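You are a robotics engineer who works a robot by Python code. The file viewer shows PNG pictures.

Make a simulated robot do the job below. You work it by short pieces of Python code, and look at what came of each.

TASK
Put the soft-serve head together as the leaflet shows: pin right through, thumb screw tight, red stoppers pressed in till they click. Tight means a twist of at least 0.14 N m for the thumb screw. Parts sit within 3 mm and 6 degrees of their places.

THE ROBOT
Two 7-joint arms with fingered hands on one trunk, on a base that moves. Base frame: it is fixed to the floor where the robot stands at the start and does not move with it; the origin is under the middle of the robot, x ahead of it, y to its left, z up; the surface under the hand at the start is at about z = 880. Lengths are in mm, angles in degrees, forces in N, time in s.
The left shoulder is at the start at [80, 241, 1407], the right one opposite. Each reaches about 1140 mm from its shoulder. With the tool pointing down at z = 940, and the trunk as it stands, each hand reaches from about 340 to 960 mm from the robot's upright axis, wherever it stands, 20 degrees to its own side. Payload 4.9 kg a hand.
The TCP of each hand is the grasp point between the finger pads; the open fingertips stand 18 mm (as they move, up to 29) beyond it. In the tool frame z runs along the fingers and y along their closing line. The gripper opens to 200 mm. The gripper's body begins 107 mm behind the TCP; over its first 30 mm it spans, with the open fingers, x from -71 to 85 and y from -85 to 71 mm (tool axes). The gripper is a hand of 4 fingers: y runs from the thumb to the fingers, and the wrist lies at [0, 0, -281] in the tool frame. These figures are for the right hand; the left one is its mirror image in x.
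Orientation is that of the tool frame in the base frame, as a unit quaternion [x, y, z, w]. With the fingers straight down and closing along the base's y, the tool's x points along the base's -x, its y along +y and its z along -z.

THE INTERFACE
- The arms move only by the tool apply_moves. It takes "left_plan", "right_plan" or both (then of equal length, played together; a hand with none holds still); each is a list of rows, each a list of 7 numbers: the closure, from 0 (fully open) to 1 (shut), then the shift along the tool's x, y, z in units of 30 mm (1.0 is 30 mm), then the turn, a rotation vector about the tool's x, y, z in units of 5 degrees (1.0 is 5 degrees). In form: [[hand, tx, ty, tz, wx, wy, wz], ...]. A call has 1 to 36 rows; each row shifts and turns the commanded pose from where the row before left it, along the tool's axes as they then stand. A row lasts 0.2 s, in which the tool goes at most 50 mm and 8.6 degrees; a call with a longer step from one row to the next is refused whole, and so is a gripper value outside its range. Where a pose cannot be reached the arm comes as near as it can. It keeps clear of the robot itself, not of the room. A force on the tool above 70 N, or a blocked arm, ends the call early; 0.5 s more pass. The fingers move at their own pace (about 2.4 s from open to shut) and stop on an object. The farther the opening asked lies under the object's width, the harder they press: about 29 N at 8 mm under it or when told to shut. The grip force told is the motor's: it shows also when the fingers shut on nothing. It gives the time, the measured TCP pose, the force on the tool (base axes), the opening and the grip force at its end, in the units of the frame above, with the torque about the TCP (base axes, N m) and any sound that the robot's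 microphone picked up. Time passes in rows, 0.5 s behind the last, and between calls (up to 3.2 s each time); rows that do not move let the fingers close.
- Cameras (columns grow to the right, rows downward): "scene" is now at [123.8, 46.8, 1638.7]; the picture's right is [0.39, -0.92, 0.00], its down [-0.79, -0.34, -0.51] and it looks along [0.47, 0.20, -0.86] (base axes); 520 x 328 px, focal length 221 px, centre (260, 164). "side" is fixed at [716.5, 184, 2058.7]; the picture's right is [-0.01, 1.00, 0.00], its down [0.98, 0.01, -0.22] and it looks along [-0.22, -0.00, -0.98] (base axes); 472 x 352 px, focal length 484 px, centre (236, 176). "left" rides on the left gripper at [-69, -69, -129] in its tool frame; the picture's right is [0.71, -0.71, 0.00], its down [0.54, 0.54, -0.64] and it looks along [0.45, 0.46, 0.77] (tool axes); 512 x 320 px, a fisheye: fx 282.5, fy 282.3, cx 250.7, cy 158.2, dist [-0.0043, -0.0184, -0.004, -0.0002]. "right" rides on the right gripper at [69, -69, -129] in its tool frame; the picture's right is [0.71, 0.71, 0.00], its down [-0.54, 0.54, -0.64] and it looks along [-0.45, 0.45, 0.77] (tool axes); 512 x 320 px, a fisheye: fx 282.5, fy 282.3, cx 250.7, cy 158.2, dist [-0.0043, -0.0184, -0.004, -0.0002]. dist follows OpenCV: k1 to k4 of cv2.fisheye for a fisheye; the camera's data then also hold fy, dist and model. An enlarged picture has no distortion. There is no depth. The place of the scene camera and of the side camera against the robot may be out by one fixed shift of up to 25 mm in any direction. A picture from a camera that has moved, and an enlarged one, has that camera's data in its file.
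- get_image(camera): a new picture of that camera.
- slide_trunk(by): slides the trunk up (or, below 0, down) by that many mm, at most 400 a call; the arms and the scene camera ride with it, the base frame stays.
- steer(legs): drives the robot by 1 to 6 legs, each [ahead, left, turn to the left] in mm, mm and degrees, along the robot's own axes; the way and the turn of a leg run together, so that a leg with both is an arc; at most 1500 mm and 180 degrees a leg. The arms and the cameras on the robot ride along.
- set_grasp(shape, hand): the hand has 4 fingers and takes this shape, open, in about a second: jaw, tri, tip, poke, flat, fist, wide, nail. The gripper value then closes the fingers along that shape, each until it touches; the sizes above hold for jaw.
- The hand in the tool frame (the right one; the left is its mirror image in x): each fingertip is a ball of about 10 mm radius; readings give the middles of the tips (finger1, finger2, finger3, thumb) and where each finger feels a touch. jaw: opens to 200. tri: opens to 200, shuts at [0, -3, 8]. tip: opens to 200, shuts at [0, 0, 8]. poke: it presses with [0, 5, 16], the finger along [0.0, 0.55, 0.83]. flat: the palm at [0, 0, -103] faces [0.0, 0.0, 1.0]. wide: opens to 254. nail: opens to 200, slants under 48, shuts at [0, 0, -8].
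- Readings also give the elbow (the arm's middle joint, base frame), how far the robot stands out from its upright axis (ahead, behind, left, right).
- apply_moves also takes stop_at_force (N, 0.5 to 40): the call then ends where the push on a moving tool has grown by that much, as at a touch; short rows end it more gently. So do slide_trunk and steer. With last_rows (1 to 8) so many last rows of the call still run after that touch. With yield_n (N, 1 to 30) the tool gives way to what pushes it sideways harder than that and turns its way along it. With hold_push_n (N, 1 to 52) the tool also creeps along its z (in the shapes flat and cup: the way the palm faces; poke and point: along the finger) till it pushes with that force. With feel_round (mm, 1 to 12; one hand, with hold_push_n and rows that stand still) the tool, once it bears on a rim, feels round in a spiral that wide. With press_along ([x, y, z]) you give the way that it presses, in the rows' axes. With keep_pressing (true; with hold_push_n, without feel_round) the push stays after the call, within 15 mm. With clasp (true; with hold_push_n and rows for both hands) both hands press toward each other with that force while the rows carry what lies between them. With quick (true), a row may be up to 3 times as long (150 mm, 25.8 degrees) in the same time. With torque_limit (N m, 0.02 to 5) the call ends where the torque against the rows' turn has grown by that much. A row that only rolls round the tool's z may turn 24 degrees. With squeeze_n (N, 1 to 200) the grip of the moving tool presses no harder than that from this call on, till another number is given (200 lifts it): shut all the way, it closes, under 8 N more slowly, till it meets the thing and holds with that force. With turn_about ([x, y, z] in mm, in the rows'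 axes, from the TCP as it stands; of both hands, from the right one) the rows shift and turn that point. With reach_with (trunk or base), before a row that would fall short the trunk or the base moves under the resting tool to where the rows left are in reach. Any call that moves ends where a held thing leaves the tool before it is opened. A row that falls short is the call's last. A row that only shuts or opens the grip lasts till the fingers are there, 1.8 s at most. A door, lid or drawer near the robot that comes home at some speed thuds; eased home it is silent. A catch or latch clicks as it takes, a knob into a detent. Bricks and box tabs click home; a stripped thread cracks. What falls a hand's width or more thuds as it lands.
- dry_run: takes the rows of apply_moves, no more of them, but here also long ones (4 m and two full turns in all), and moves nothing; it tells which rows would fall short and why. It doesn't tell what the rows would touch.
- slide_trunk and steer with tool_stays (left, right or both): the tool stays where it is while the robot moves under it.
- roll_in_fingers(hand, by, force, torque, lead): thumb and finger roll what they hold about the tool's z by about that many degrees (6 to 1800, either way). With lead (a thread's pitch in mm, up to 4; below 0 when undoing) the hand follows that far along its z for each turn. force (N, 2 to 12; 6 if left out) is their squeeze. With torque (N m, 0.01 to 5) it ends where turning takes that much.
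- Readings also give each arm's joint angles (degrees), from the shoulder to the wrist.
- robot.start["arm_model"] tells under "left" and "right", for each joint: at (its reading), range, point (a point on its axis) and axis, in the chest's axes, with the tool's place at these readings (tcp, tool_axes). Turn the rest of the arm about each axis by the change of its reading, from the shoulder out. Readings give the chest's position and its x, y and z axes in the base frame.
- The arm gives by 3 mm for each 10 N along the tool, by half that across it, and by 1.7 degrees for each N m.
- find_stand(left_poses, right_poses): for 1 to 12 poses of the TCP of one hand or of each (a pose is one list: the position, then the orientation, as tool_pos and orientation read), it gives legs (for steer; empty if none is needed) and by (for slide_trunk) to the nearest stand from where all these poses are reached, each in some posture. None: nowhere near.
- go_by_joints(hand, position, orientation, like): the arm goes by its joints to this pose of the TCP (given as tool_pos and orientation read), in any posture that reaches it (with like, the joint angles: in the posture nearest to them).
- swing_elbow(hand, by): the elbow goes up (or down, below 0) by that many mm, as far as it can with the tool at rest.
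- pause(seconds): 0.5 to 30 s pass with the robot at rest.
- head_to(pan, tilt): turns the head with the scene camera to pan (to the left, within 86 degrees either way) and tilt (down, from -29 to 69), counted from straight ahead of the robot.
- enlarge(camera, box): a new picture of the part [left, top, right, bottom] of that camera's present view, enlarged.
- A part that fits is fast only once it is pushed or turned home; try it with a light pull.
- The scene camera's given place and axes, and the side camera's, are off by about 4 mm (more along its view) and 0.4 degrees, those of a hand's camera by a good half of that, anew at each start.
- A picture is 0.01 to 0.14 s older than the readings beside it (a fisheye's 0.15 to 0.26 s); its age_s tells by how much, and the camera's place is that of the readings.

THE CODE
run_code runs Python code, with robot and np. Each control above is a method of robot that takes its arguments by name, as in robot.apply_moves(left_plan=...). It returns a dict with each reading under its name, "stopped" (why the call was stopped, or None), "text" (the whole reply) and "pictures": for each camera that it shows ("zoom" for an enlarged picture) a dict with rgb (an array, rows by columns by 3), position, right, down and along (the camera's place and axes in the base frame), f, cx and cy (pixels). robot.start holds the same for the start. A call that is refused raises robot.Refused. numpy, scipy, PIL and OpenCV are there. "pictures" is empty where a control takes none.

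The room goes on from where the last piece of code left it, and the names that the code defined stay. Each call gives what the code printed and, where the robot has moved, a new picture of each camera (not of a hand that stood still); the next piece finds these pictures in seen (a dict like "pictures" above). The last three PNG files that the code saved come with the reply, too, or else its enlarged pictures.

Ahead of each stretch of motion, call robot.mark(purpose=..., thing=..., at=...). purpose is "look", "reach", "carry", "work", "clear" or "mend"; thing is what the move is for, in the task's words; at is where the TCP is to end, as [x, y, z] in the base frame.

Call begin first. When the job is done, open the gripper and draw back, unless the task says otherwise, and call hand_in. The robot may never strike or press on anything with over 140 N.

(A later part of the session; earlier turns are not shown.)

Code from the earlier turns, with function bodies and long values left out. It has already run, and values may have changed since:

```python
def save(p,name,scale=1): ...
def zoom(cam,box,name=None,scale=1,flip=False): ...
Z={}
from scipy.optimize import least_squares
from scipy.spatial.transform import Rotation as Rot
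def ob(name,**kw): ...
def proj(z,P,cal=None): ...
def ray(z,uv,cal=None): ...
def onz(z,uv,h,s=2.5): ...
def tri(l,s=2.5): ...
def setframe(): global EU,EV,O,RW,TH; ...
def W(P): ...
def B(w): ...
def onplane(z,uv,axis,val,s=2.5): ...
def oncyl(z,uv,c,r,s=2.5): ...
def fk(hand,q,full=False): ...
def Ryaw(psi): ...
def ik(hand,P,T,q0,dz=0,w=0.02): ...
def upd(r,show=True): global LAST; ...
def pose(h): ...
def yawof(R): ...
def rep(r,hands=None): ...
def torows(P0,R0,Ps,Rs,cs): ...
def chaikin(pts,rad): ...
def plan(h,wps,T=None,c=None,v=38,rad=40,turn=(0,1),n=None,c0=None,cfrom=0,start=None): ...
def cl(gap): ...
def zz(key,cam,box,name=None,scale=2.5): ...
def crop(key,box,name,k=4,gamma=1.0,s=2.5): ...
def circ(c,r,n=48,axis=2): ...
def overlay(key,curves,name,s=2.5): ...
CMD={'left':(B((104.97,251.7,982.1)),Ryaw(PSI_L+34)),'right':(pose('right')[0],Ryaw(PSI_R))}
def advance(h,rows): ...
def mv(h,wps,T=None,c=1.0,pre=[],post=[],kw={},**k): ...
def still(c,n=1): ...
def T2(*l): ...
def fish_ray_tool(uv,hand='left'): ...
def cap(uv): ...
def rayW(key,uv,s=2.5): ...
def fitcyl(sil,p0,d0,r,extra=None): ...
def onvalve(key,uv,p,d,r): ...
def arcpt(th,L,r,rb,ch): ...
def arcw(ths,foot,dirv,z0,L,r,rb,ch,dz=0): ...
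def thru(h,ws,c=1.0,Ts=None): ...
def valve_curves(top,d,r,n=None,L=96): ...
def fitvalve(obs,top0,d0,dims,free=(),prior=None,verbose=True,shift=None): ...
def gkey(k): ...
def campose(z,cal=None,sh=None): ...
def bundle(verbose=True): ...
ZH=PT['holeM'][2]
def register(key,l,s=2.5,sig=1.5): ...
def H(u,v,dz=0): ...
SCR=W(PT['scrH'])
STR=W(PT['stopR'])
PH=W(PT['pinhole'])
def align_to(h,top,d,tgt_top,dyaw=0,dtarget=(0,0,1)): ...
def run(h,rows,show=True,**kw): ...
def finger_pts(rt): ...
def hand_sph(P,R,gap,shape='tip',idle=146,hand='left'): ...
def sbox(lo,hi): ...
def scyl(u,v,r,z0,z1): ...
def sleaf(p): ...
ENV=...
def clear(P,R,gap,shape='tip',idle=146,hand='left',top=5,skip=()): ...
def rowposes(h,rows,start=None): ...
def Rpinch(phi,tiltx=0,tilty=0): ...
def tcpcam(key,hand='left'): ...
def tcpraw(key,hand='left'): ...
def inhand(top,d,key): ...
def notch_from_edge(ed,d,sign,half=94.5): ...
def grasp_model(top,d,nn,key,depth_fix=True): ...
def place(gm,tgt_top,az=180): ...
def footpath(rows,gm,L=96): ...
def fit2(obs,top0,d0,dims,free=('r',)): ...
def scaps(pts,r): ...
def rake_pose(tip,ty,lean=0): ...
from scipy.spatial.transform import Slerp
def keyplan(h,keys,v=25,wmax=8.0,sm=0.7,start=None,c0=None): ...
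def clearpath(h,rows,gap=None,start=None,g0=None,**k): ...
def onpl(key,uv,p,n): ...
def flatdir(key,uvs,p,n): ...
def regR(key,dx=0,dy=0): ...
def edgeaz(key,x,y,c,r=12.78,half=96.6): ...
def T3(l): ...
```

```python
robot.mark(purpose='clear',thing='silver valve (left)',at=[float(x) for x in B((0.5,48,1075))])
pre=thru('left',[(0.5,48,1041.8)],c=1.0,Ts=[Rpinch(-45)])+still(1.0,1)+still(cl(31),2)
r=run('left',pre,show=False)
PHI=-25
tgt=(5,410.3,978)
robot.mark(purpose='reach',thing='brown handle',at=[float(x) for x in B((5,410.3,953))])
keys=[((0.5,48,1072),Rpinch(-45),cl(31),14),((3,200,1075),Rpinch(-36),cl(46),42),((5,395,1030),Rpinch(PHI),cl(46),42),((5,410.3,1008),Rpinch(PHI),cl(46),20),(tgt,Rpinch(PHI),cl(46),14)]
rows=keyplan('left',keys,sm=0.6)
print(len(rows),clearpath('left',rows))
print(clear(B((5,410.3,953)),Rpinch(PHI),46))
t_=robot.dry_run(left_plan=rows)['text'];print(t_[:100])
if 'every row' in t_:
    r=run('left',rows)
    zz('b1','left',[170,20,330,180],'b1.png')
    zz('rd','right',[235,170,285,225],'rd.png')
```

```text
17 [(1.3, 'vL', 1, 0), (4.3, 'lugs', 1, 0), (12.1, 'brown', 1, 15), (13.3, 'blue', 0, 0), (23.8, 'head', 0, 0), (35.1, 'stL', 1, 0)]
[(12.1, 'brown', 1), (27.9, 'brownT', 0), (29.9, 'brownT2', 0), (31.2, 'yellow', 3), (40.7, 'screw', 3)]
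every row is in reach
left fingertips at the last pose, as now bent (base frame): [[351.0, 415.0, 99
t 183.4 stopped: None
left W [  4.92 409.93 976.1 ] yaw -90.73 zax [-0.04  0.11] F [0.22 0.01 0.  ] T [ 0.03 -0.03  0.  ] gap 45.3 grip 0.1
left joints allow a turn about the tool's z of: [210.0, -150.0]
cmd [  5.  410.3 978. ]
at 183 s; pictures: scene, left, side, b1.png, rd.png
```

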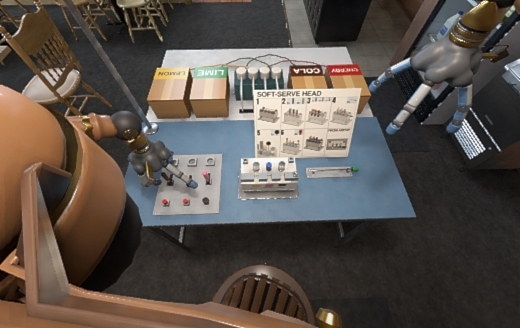

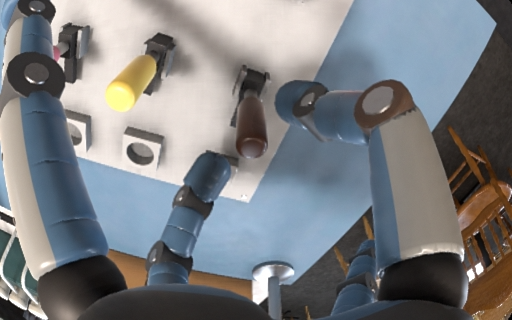

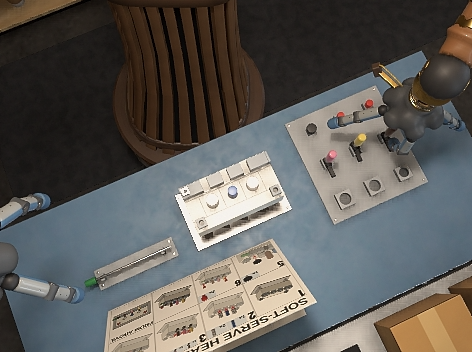

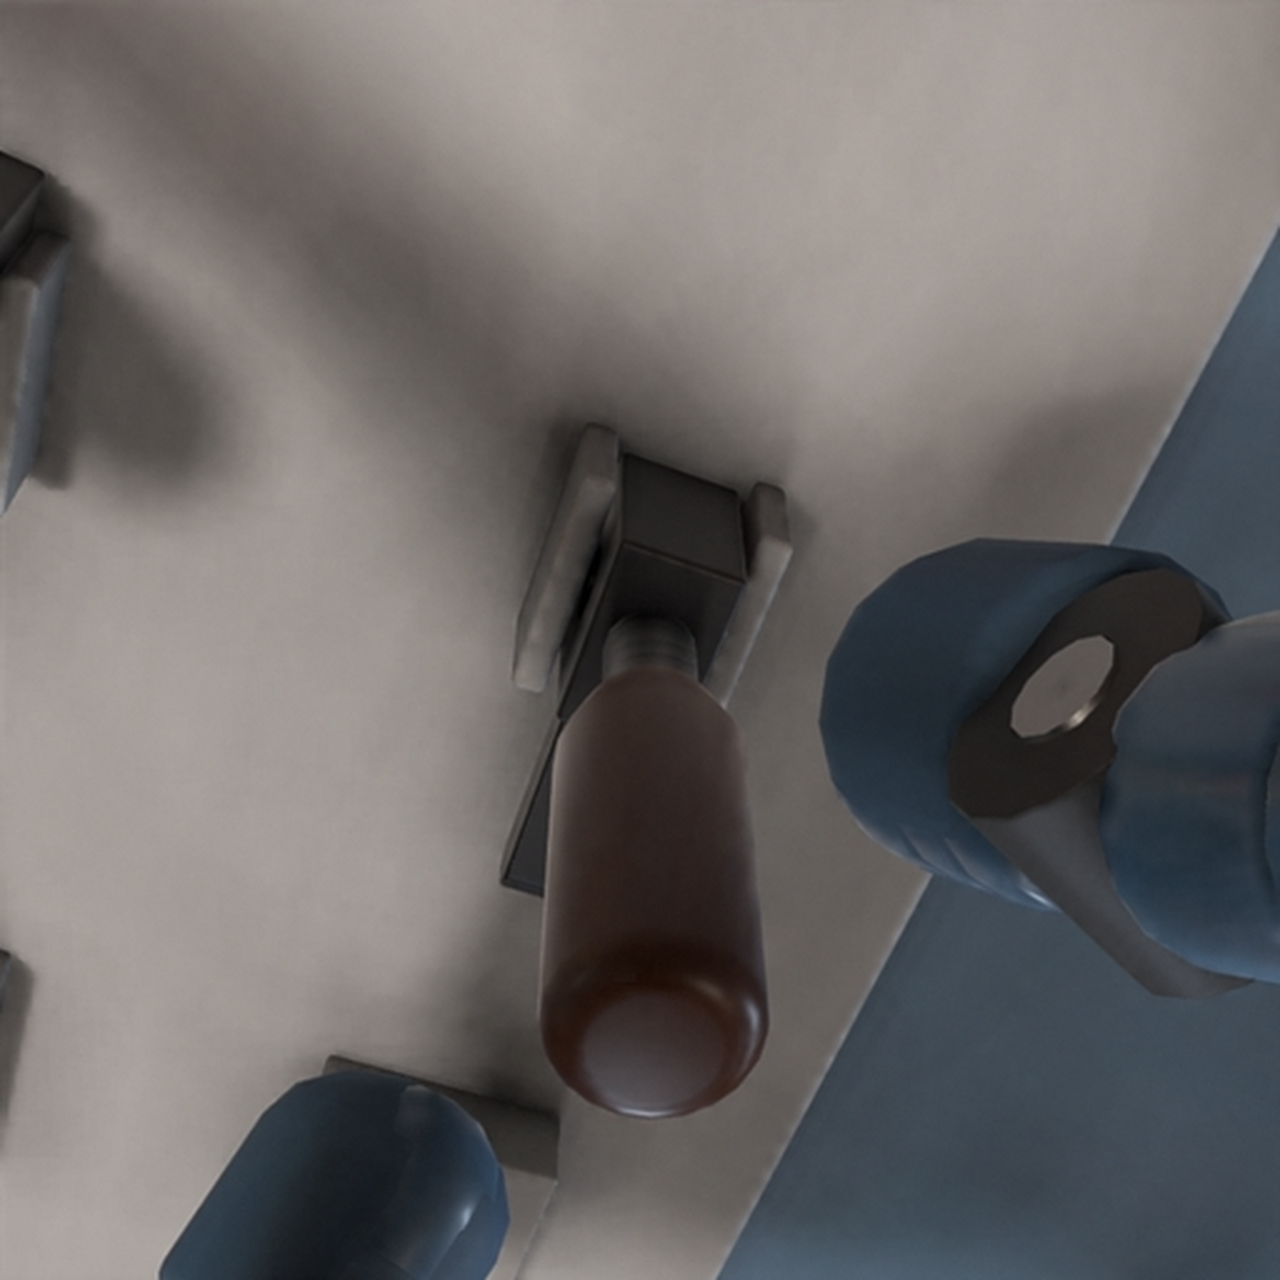

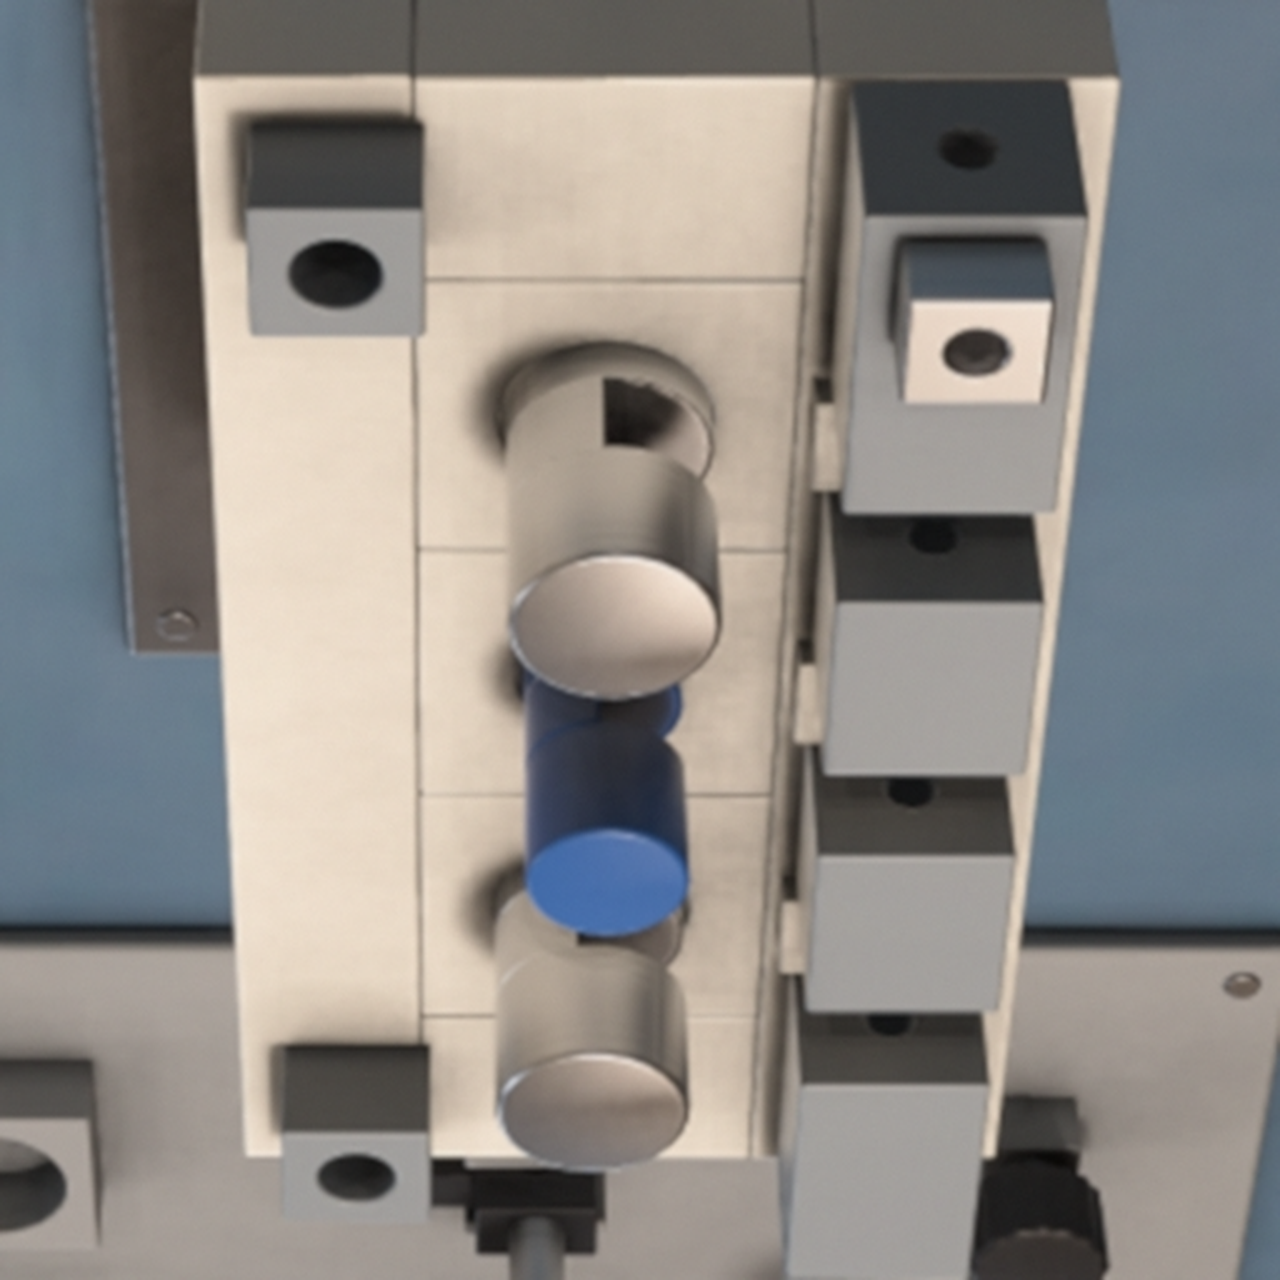

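```python
HD=dict(a=11,b=6.6,hh=22.5,top=92.3,tl=38.3,tw=4.7,th=15.5,r=9.5)
def hpts(D):
    a,b,hh=D['a'],D['b'],D['hh']
    return {'ftR':(-a,-b,hh),'ftL':(-a,b,hh),'fbR':(-a,-b,0),'fbL':(-a,b,0),'rtR':(a,-b,hh),'rtL':(a,b,hh),'rbR':(a,-b,0),'tgR':(D['tl'],-D['tw'],D['th']),'tgL':(D['tl'],D['tw'],D['th']),'top':(0,0,D['top'])}
OB={'Y':{'h1':{'ftR':(714,593),'ftL':(787,594),'fbR':(610,562),'fbL':(680,561),'rtR':(633,714),'rtL':(701,714),'top':(1120,791)},
         'h2':{'ftR':(480,302),'fbR':(450,338),'rtR':(524,409),'rtL':(585,386),'tgR':(574,549),'tgL':(619,532),'top':(622,238)},
         'h3':{'ftR':(673,499),'ftL':(607,499),'fbR':(703,547),'fbL':(637,546),'tgR':(724,306),'tgL':(680,306),'top':(553,299)}},
    'P':{'h1':{'tgR':(108,898),'tgL':(152,897),'ftR':(229,673),'ftL':(301,669),'top':(515,885)},'h2':{'tgR':(225,755),'tgL':(270,736),'ftR':(110,516),'rtR':(165,620),'rtL':(224,594),'top':(236,456)},'h3':{'tgR':(1093,262),'tgL':(1049,262),'ftR':(1076,452),'ftL':(1008,452),'top':(975,250)}},
    'B':{'h2':{'tgR':(986,415),'tgL':(1030,397),'ftR':(875,180),'rtR':(928,281),'top':(1041,101)},'h3':{'tgR':(339,283),'tgL':(294,284),'ftR':(292,480),'ftL':(226,480),'fbL':(260,524),'top':(144,273)},
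         'b1':{'ftR':(622,543),'ftL':(744,583),'fbR':(624,453),'fbL':(739,490),'rtR':(562,718),'tgR':(505,880),'top':(652,1051)}}}
names=list(HD);pics=['h1','h2','h3','b1'];P0={'Y':(-2.5,331.3,-5),'P':(5,250.6,0),'B':(4.7,410.4,0)}
rays={(k,uv):rayW(k,uv) for o in OB.values() for k,l in o.items() for uv in l.values()}
sil=[rayW('b1',uv) for uv in [(551,800),(545,900),(540,1000),(750,790),(760,900),(768,1000)]]
def unpack(x):
    D=dict(zip(names,x[:8]));Ps={n:x[8+3*i:11+3*i] for i,n in enumerate(P0)};C={k:x[17+6*i:23+6*i] for i,k in enumerate(pics)};return D,Ps,C
def f(x):
    D,Ps,C=unpack(x);M=hpts(D);o=[]
    for n,ob in OB.items():
        Rz=Rot.from_euler('z',Ps[n][2],degrees=True).as_matrix()
        for k,l in ob.items():
            Rc=Rot.from_rotvec(np.radians(C[k][3:])).as_matrix()
            for nm,uv in l.items():
                a,b=rays[(k,uv)];p=np.r_[Ps[n][:2],887.3]+Rz@M[nm];o+=list(np.cross(p-a-C[k][:3],Rc@b)/0.25)
    Rc=Rot.from_rotvec(np.radians(C['b1'][3:])).as_matrix()
    for a,b in sil:
        n_=np.cross(Rc@b,[0,0,1]);n_/=np.linalg.norm(n_);o.append((abs((a+C['b1'][:3]-np.r_[Ps['B'][:2],0])@n_)-D['r'])/0.15)
    for k in pics: o+=list(C[k][:3]/1.5)+list(C[k][3:]/(1.0 if k=='h1' else 0.15))
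    return np.array(o)
s=least_squares(f,np.r_[[HD[k] for k in names],np.ravel(list(P0.values())),np.zeros(24)],loss='soft_l1')
D,Ps,C=unpack(s.x);print({k:round(v,2) for k,v in D.items()});print(Ps);print(C);print(np.sqrt(np.mean(s.fun**2))*0.25)
HD=D;HP=Ps
print('tcp true',tcpcam('b1')+C['b1'][:3],'cmd',W(CMD['left'][0]))
```

```text
{'a': np.float64(10.84), 'b': np.float64(6.62), 'hh': np.float64(22.57), 'top': np.float64(90.23), 'tl': np.float64(38.08), 'tw': np.float64(4.64), 'th': np.float64(14.25), 'r': np.float64(9.38)}
{'Y': array([ -5.5 , 329.62,  -4.97]), 'P': array([  2.81, 249.32,  -0.88]), 'B': array([  2.55, 409.41,  -0.6 ])}
{'h1': array([ 3.  ,  3.18, -2.16,  0.09,  0.94, -1.85]), 'h2': array([ 0.08, -0.19,  0.34, -0.08,  0.1 ,  0.05]), 'h3': array([-0.03, -0.47,  0.28, -0.04,  0.21, -0.01]), 'b1': array([-3.63, -0.82, -3.66,  0.09, -0.01, -0.15])}
0.25445327030304227
tcp true [  1.52 408.55 974.79] cmd [  5.  410.3 978. ]
at 183 s; pictures: none, as the robot has not moved
```

```python
z=Z['b1']
print(tcpcam('b1'))
for zt in (977.5,979,980.5): print('top',zt,onplane(z,(652,1051),2,zt))
for zb in (886,887.3,889): 
    q=[onplane(z,uv,2,zb) for uv in [(624,453),(739,490)]];print('fb',zb,(q[0]+q[1])/2+[11,0,0],np.linalg.norm(q[0]-q[1]))
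for zb in (908.5,910,911.5): 
    q=[onplane(z,uv,2,zb) for uv in [(622,543),(744,583),(562,718)]];print('ft',zb,(q[1]+q[2])/2,np.linalg.norm(q[0]-q[1]),np.linalg.norm(q[0]-q[2]))
```

```text
[  5.15 409.37 978.45]
top 977.5 [  9.2  411.29 977.5 ]
top 979 [  8.09 410.88 979.  ]
top 980.5 [  6.98 410.48 980.5 ]
fb 886 [  7.86 410.82 886.  ] 13.805744854056194
fb 887.3 [  7.37 410.62 887.3 ] 13.724700831587795
fb 889 [  6.73 410.35 889.  ] 13.618720186821374
ft 908.5 [  8.39 411.16 908.5 ] 13.640409709239508 21.562808467429743
ft 910 [  7.67 410.89 910.  ] 13.537568429841068 21.400236605038195
ft 911.5 [  6.96 410.63 911.5 ] 13.434727150442571 21.23766474264663
at 183 s; pictures: none, as the robot has not moved
```

```python
tgt=(7.2,411.5,954)
robot.mark(purpose='reach',thing='brown handle',at=[float(x) for x in B(tgt)])
rows=plan('left',[tgt],None,cl(32),v=10,start=CMD['left'])
r=run('left',rows+still(1.0,2),squeeze_n=6,show=False)
r=run('left',still(1.0,2),squeeze_n=13)
print(r['left_fingertips'])
zz('b2','left',[170,40,330,200],'b2.png')
```

```text
t 186.8 stopped: None
left W [  7.37 411.67 953.5 ] yaw -90.73 zax [0.07 0.15] F [ 0.46 -0.43 -1.  ] T [-0.04 -0.01  0.  ] gap 14.7 grip 12.9
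left_mean force: [-0.49, -0.49, -0.18]
left_touch: [-, [0.2, 9.7, 7.7], -, [0.3, -9.1, 7.7]]
right_mean force: [0.14, -0.16, 0.22]
left joints allow a turn about the tool's z of: [210.0, -150.0]
cmd [  7.2 411.5 954. ]
[[-118.3, 0.1, 6.7], [0.2, 16.5, 7.7], [125.5, 0.3, 1.8], [-0.7, -16.0, 7.9]]
at 187 s; pictures: scene, left, side, b2.png
```

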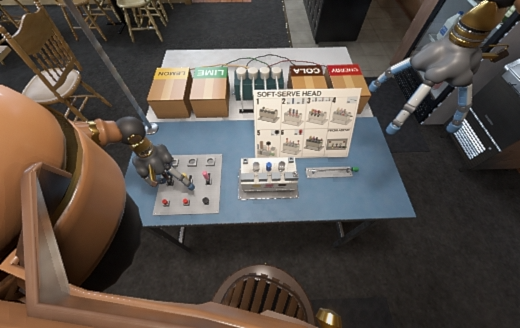

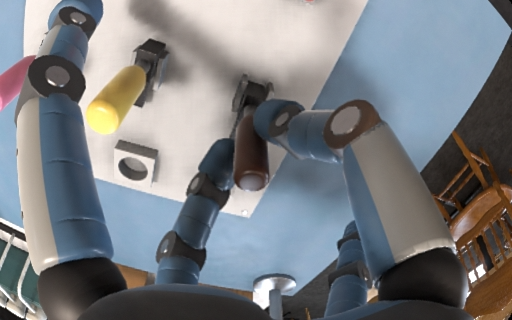

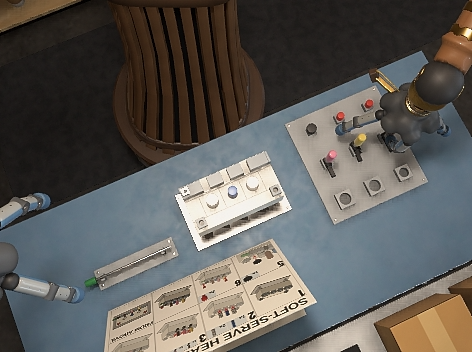

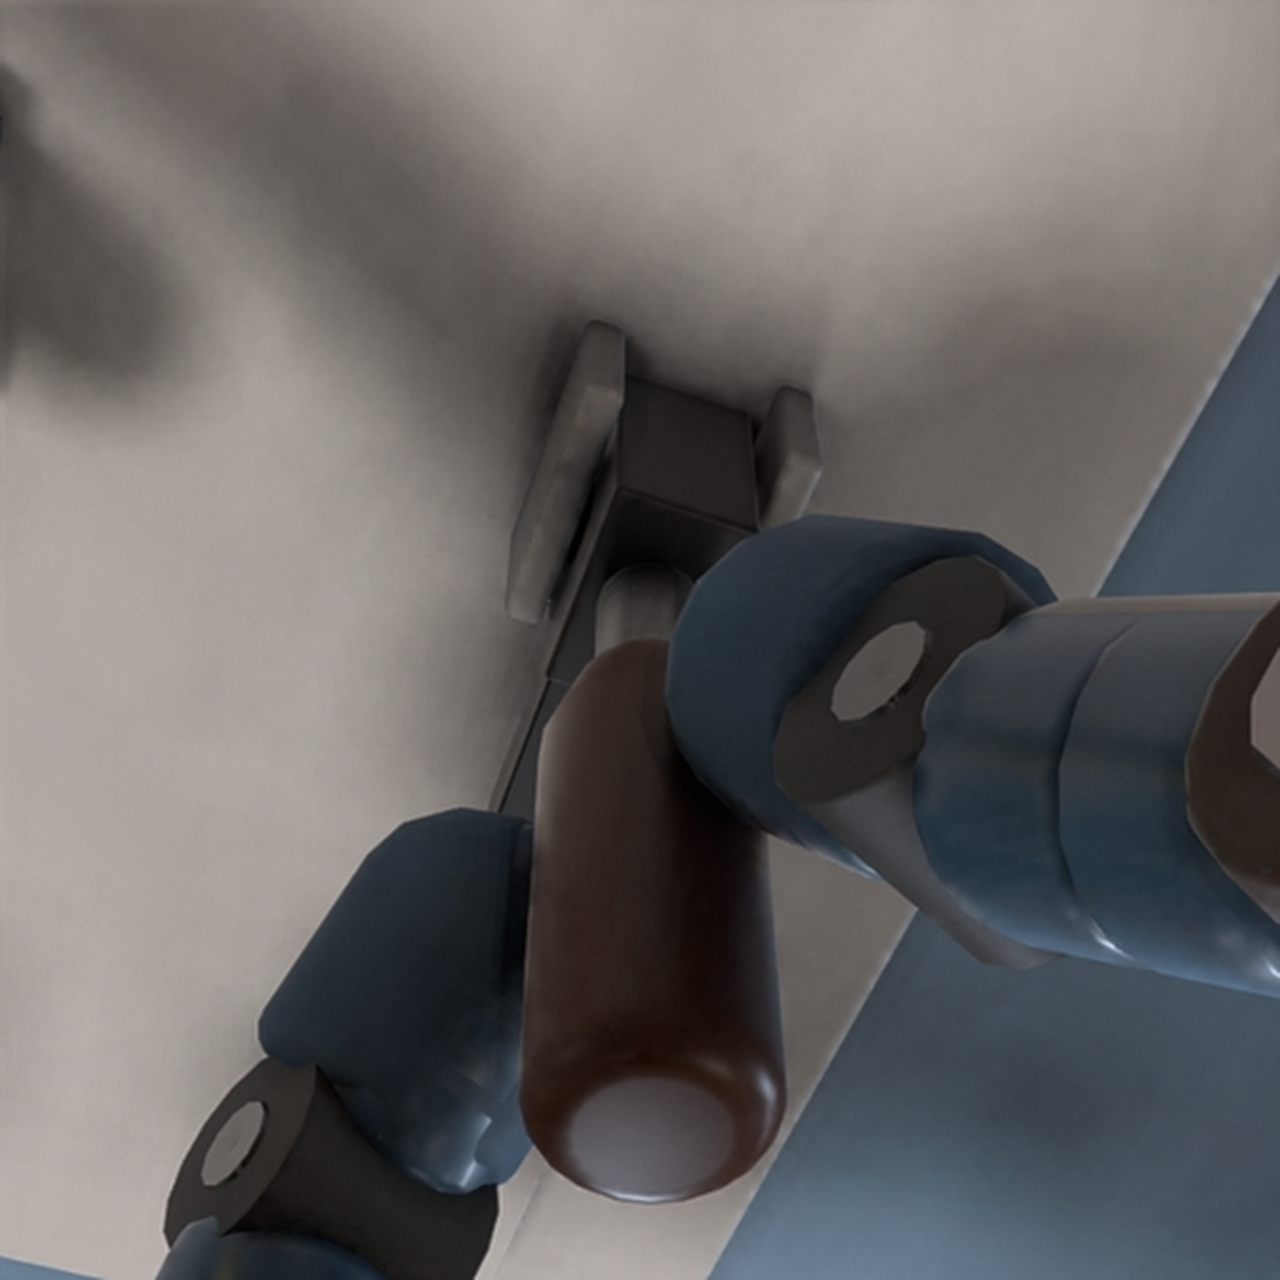

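```python
for k in ['brown','brownT','brownT2']: ENV.pop(k,None)
tgt=(-97,-48,1072)
robot.mark(purpose='carry',thing='brown handle',at=[float(x) for x in B((-41,-48,1069))])
Rb=CMD['left'][1]
keys=[((7.2,411.5,985),Rb,1.0,14),((-15,405,1075),Rb,1.0,34),((-108,200,1085),Rb,1.0,42),((-112,-40,1076),Rb,1.0,42),(tgt,Rb,1.0,12)]
rows=keyplan('left',keys,sm=0.7)
print(len(rows),clearpath('left',rows,gap=14,idle=116))
def hclear(rows,off=66.7,skip=()):
    best={}
    for i,(p,R) in enumerate(rowposes('left',rows)):
        w=W(p);pts=np.array([w+[x,y,-off+z_] for x,y,z_ in [(-11,-7,0),(-11,7,0),(11,-7,0),(11,7,0),(40,5,7),(40,-5,7),(40,0,15),(25,0,7),(0,9,45),(0,-9,45),(9,0,45),(-9,0,45)]])
        for n,f_ in ENV.items():
            if n in skip: continue
            d_=f_(pts).min()
            if n not in best or d_<best[n][0]: best[n]=(round(float(d_),1),n,i)
    return sorted(best.values())[:6]
print(hclear(rows))
t_=robot.dry_run(left_plan=rows)['text'];print(t_[:100])
```

```text
20 [(17.2, 'yellow', 3, 0), (29.7, 'lugs', 2, 19), (35.3, 'vL', 2, 19), (36.4, 'red2', 3, 0), (39.5, 'yellowT', 3, 0), (40.3, 'boss', 0, 19)]
[(2.5, 'plate', 0), (3.0, 'lugs', 19), (6.8, 'table', 0), (10.6, 'head', 19), (31.8, 'boss', 19), (39.6, 'yellow', 7)]
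left hand would fall short: row 11, 12 (row 11: joint 4 at its end (1 is at the shoulder); short by
at 187 s; pictures: scene, side
```

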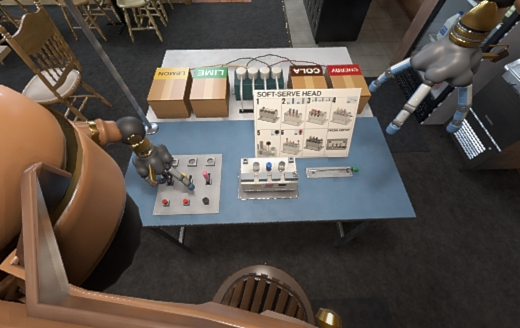

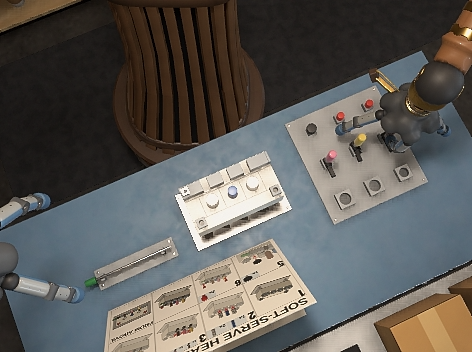

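```python
keys=[((7.2,411.5,985),Rb,1.0,14),((0,405,1070),Rb,1.0,34),((-60,230,1075),Rb,1.0,42),((-110,125,1072),Rb,1.0,42),((-112,-40,1072),Rb,1.0,42),(tgt,Rb,1.0,12)]
rows=keyplan('left',keys,sm=0.7)
print(len(rows),clearpath('left',rows,gap=14,idle=116))
print(hclear(rows))
t_=robot.dry_run(left_plan=rows)['text'];print(t_[:200])
if 'every row' in t_:
    r=run('left',rows+still(1.0,1))
    zz('b3','left',[160,40,340,220],'b3.png')
    zz('re','right',[250,170,310,230],'re.png')
```

```text
20 [(17.2, 'yellow', 3, 0), (29.7, 'lugs', 2, 17), (35.3, 'vL', 2, 19), (36.3, 'red2', 3, 0), (39.4, 'yellowT', 3, 0), (40.3, 'boss', 0, 19)]
[(2.4, 'plate', 0), (3.0, 'lugs', 19), (6.7, 'table', 0), (10.6, 'head', 19), (26.8, 'yellow', 7), (31.8, 'boss', 19)]
every row is in reach
left fingertips at the last pose, as now bent (base frame): [[449.0, -16.0, 1063.0], [467.0, 102.0, 1062.0], [451.0, 228.0, 1068.0], [434.0, 102.0, 1061.0]]
t 191.3 stopped: None
left W [ -97.79  -47.68 1070.5 ] yaw -90.49 zax [-0.03 -0.25] F [ 0.41  0.91 -0.7 ] T [-0.01  0.03  0.01] gap 14.8 grip 13.1
left_touch: [-, [-0.2, 9.6, 7.5], -, [0.2, -9.2, 7.6]]
left joints allow a turn about the tool's z of: [280.0, -90.0]
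cmd [ -97.  -48. 1072.]
at 191 s; pictures: scene, left, side, b3.png, re.png
```

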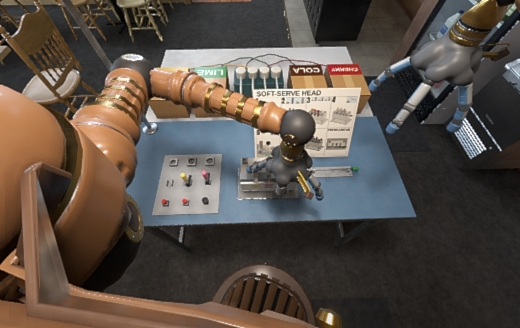

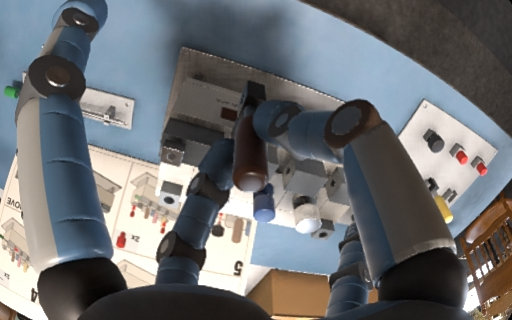

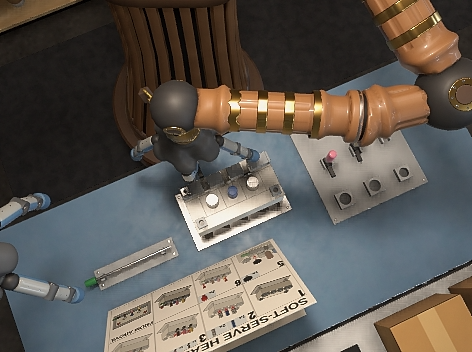

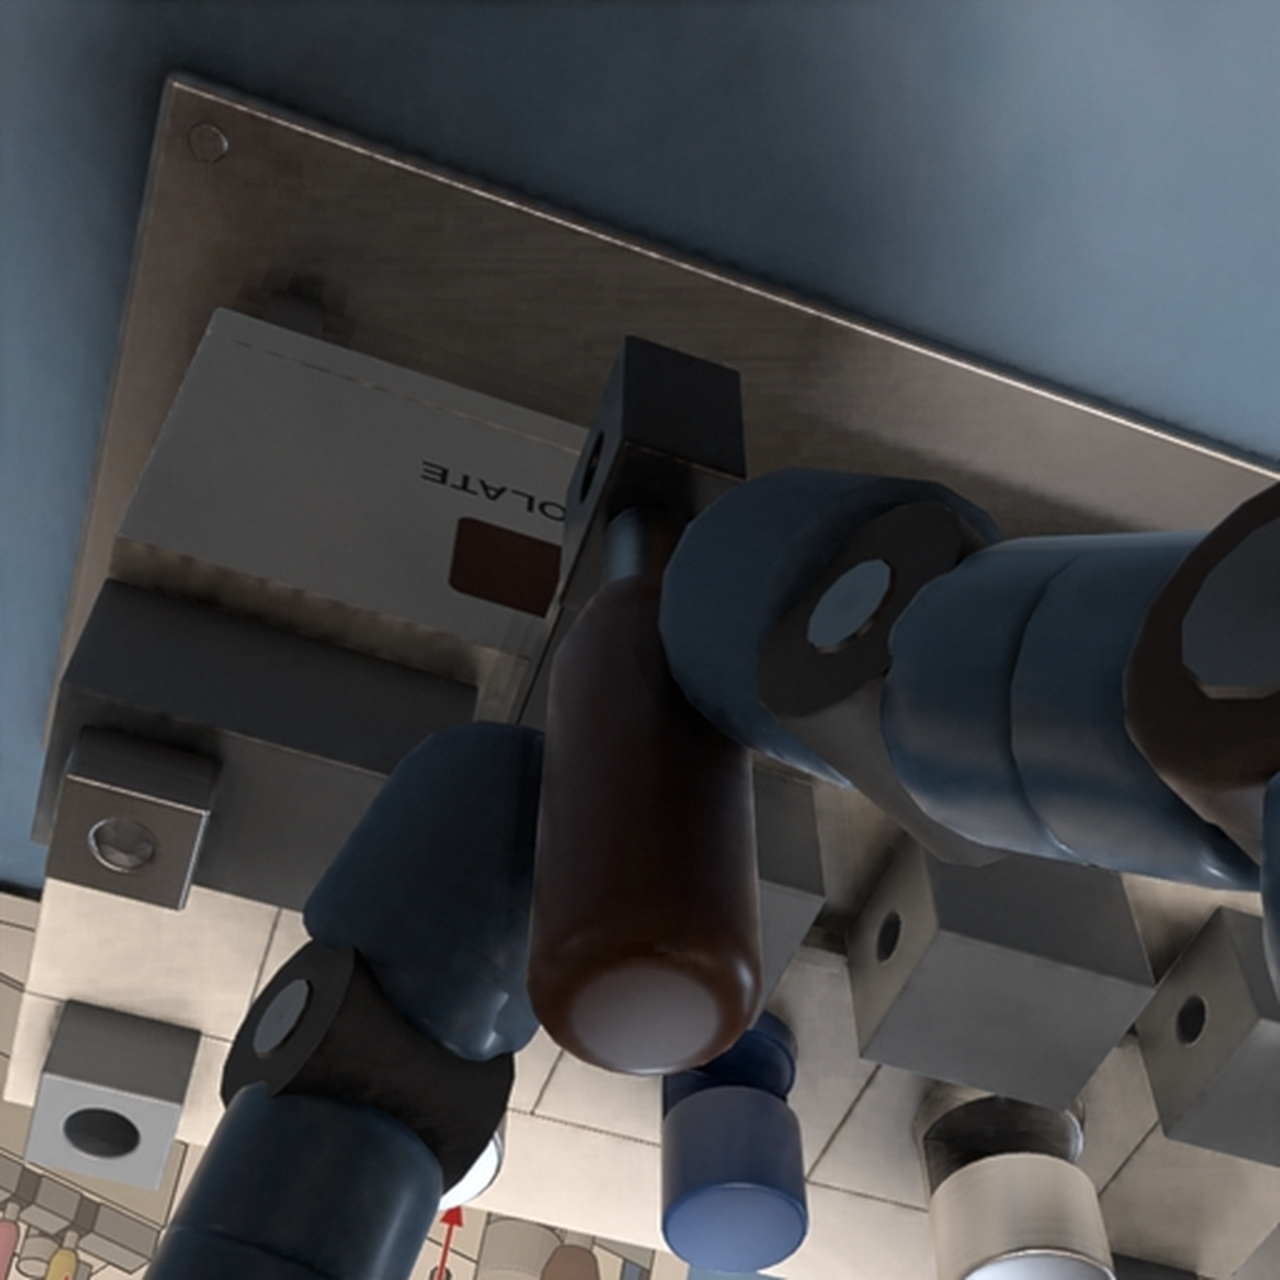

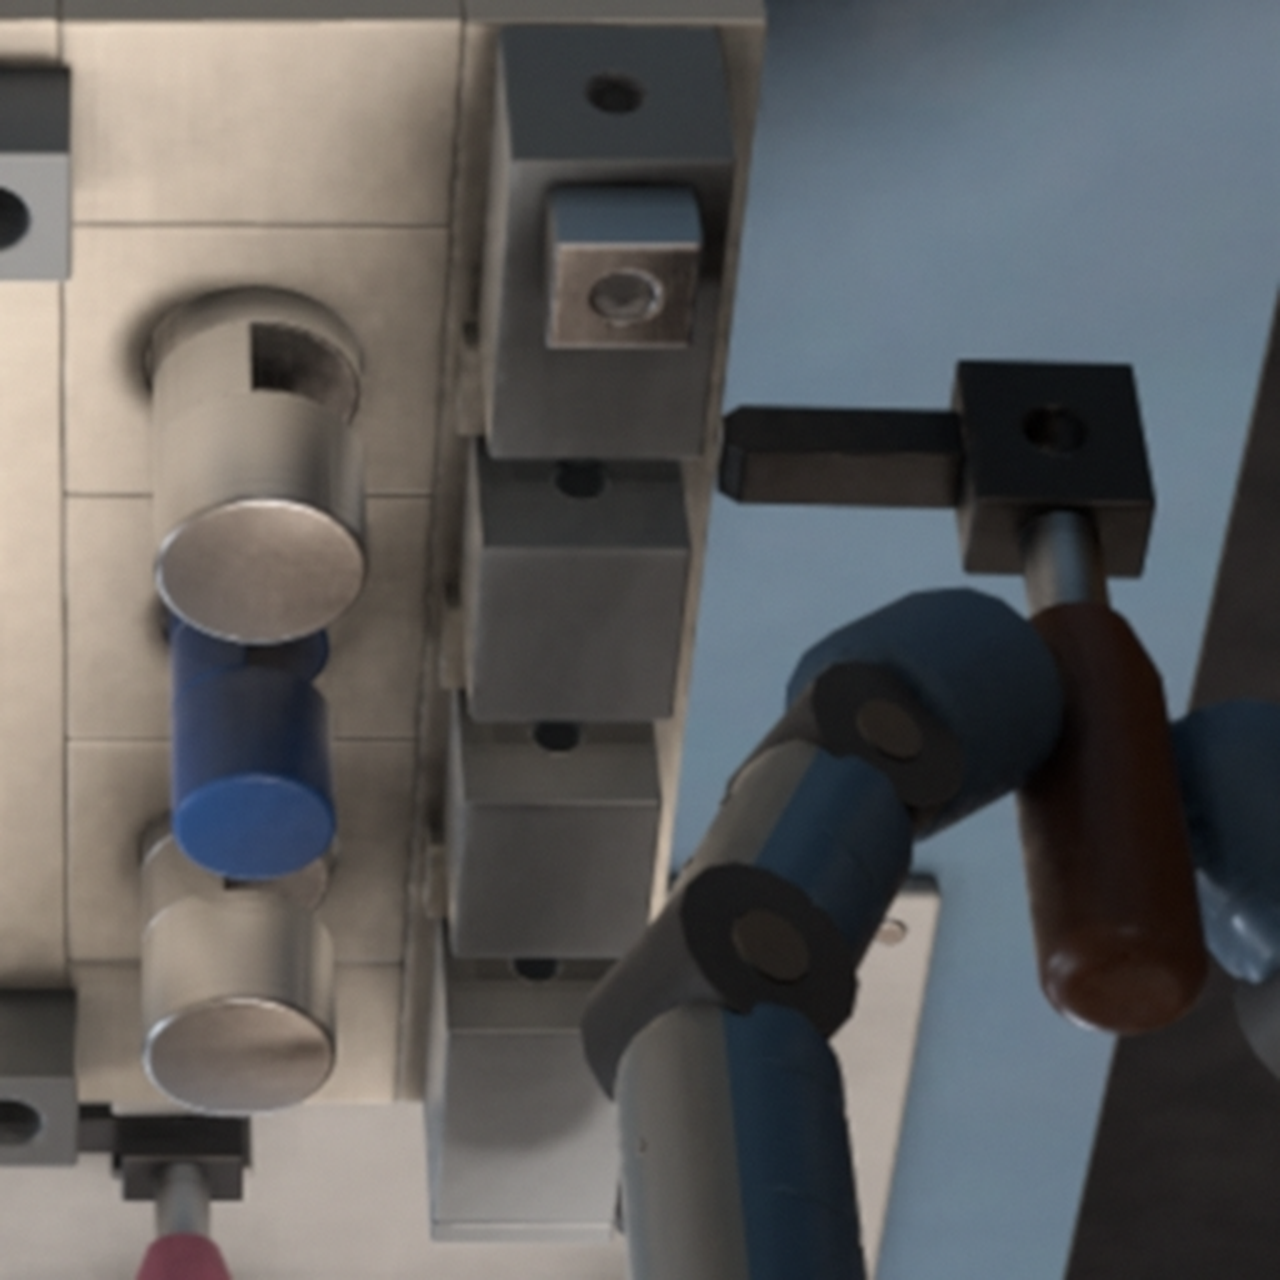

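```python
register('re',[(SCR,(625,297)),(PH,(614,94)),(H(-59,-105),(766,20)),((-53.5,-40,1025.3),(690,548)),((-28.3,-40,1025.3),(482,546)),((-53.5,-105,1025.3),(735,160)),((-28.3,-105,1025.3),(511,159)),((-53.5,8,1025.3),(661,802)),((-28.3,8,1025.3),(465,800)),((-53.5,-56,1025.3),(701,457)),((-28.3,-56,1025.3),(489,456))])
register('b3',[(SCR,(121,843)),(STR,(100,1133)),((-53.5,8,1025.3),(938,928)),((-28.3,8,1025.3),(864,1056)),((-53.5,40,1025.3),(1152,988)),((-28.3,40,1025.3),(1072,1106)),((-53.5,-8,1025.3),(824,897)),((-53.5,-105,1025.3),(62,683)),(H(-53.5,-56),(476,686)),((-40.8,8,1013.9),(888,935)),((-40.8,56,1013.9),(1190,1018))])
HD=dict(a=10.9,b=6.8,hh=22.6,top=91.5,tl=38.1,tw=4.7,th=15,tb=7.5,hz=11.3,r=9.4)
def hpts(D):
    a,b,hh=D['a'],D['b'],D['hh']
    return {'ftR':(-a,-b,hh),'ftL':(-a,b,hh),'fbR':(-a,-b,0),'fbL':(-a,b,0),'rtR':(a,-b,hh),'rtL':(a,b,hh),'rbR':(a,-b,0),'tgR':(D['tl'],-D['tw'],D['th']),'tgL':(D['tl'],D['tw'],D['th']),'tbR':(D['tl'],-D['tw'],D['tb']),'top':(0,0,D['top']),'holeR':(0,-b,D['hz'])}
def fith(ob,p0,free=(),sil={},prior=0):
    def get(x): D=dict(HD);D.update(zip(free,x[6:]));return np.array(p0)+x[:3],Rot.from_rotvec(np.radians(x[3:6])).as_matrix(),D
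    rs=[(nm,rayW(k,uv)) for k,l in ob.items() for nm,uv in l.items()];ss=[rayW(k,uv) for k,l in sil.items() for uv in l]
    def f(x):
        p,R,D=get(x);M=hpts(D);o=[]
        for nm,(a,b) in rs:o+=list(np.cross(p+R@M[nm]-a,b)/0.2)
        for a,b in ss:
            n_=np.cross(b,R[:,2]);n_/=np.linalg.norm(n_);o.append((abs((a-p)@n_)-D['r'])/0.2)
        return np.r_[o,x[3:6]*prior]
    s=least_squares(f,np.r_[np.zeros(6),[HD[k] for k in free]],loss='soft_l1');p,R,D=get(s.x)
    print('rms %.2f'%(np.sqrt(np.mean(s.fun**2))*0.2),'base',p,'rot',s.x[3:6],{k:round(float(D[k]),2) for k in free},'hole',p+R@[0,0,D['hz']],'tip',p+R@[D['tl'],0,(D['th']+D['tb'])/2]);return p,R,D
ob={'re':{'fbR':(1131,365),'rbR':(958,361),'ftR':(1155,503),'rtR':(974,500),'ftL':(1143,576),'rtL':(965,572),'holeR':(1053,428),'tbR':(741,406),'tgR':(745,449),'tgL':(741,502),'top':(1129,990)},
    'b3':{'fbR':(627,337),'fbL':(739,372),'ftR':(622,444),'ftL':(745,479),'rtR':(563,606),'top':(645,1013)}}
sil={'b3':[(548,700),(538,850),(530,970),(752,800),(762,970)],'re':[(1020,820),(1035,940),(1185,810),(1203,940)]}
p,R,D=fith(ob,(-97,-48,1005),free=tuple(HD),sil=sil)
print(tcpcam('b3'))
```

```text
re shift [-0.47  2.37 -1.65] maxres 0.58
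b3 shift [ 0.5   0.82 -1.49] maxres 1.17
rms 0.15 base [ -98.01  -47.64 1007.4 ] rot [-0.36  2.01  1.13] {'a': 10.69, 'b': 6.59, 'hh': 23.18, 'top': 90.88, 'tl': 37.55, 'tw': 4.71, 'th': 13.54, 'tb': 6.24, 'hz': 11.0, 'r': 9.28} hole [ -97.62  -47.56 1018.39] tip [ -60.14  -46.83 1015.97]
[ -98.16  -48.05 1070.89]
at 191 s; pictures: none, as the robot has not moved
```

```python
HD.update(D)
crop('s1a',[420,440,580,560],'c.png',k=7,gamma=1)
for uv in [(497,484),(497,492),(497,517)]: print(uv,onplane(Z['s1a'],uv,2,ZH),onplane(Z['s1a'],uv,2,ZH+4))
Z['rd']['sh']=Z['rc']['sh']
print(onplane(Z['rd'],(816,379),2,ZH),[onplane(Z['rd'],(816,402),2,ZH+z_) for z_ in (3,4,5)])
def align6(h,p,R,ptgt,Rt=np.eye(3)):
    P0,R0=CMD[h];Rc=RW@Rt@R.T@RW.T
    return W(B(ptgt)+Rc@(P0-B(p))),Rc@R0
print(align6('left',p,R,(-85,-48,ZH+2)))
```

```text
(497, 484) [ -28.57  -48.66 1001.69] [ -30.05  -48.47 1005.69]
(497, 492) [ -27.33  -48.78 1001.69] [ -28.84  -48.59 1005.69]
(497, 517) [ -23.39  -49.16 1001.69] [ -24.99  -48.97 1005.69]
[ -25.85  -55.26 1001.69] [array([ -25.74,  -54.21, 1004.69]), array([ -25.64,  -55.21, 1005.69]), array([ -25.54,  -56.21, 1006.69])]
(array([ -86.27,  -48.77, 1068.29]), array([[ 0.03,  1.  ,  0.03],
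       [ 1.  , -0.03,  0.02],
       [ 0.02,  0.03, -1.  ]]))
at 191 s; pictures: c.png
```

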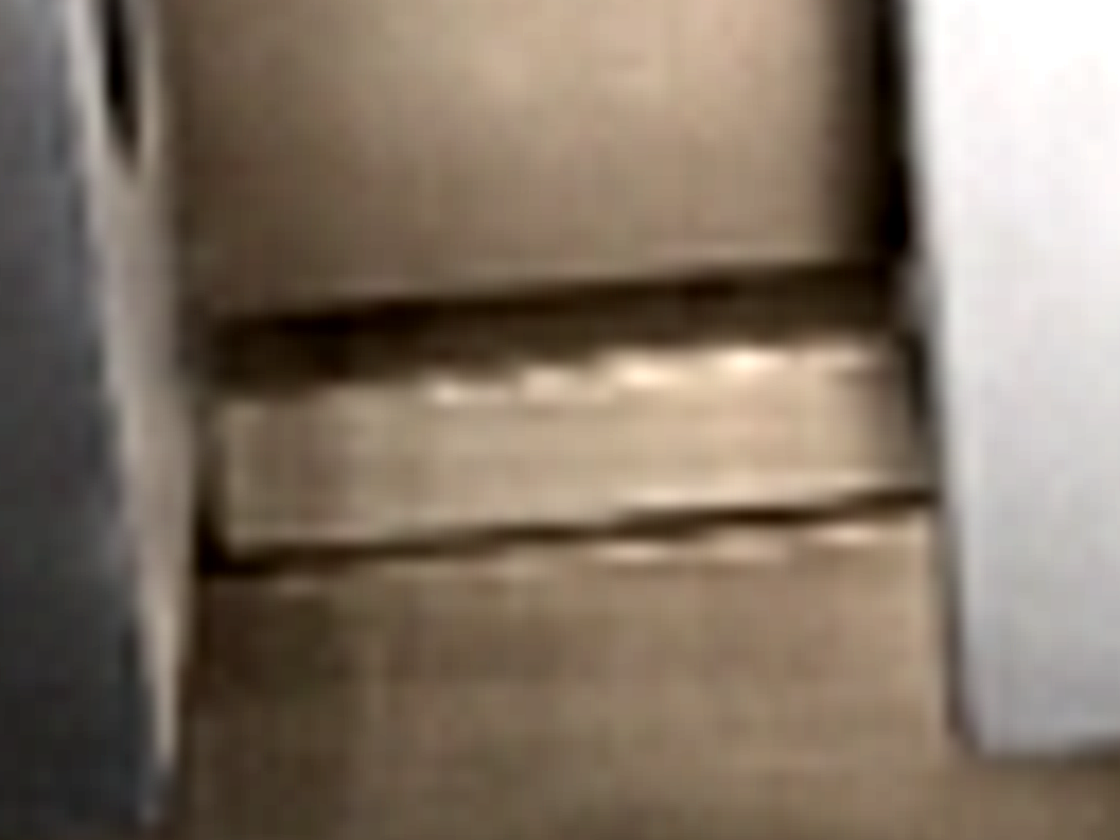

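```python
w1,R1=align6('left',p,R,(-68,-48,ZH+3))
w0=W(CMD['left'][0]);R0=CMD['left'][1];sl=Slerp([0,1],Rot.from_matrix(np.array([R0,R1])))
ws=[w1+[-24,0,1.5],w1+[-18,0,0.5],w1+[-12,0,0],w1+[-7,0,0],w1+[-3,0,0],w1]
rows=thru('left',ws,c=1.0,Ts=[sl(0.6).as_matrix()]+[R1]*5)
r=run('left',rows,stop_at_force=3)
zz('b4','left',[160,40,340,220],'b4.png')
zz('rf','right',[250,170,310,230],'rf.png')
```

```text
t 192.9 stopped: None
left W [ -69.74  -49.8  1067.2 ] yaw -91.46 zax [2.13 0.52] F [-0.5  -1.09 -0.7 ] T [0.02 0.01 0.02] gap 14.8 grip 12.8
left_touch: [-, [0.2, 9.5, 7.9], -, [0.1, -9.4, 7.9]]
left joints allow a turn about the tool's z of: [280.0, -100.0]
cmd [ -69.27  -48.77 1069.29]
at 193 s; pictures: scene, left, side, b4.png, rf.png
```

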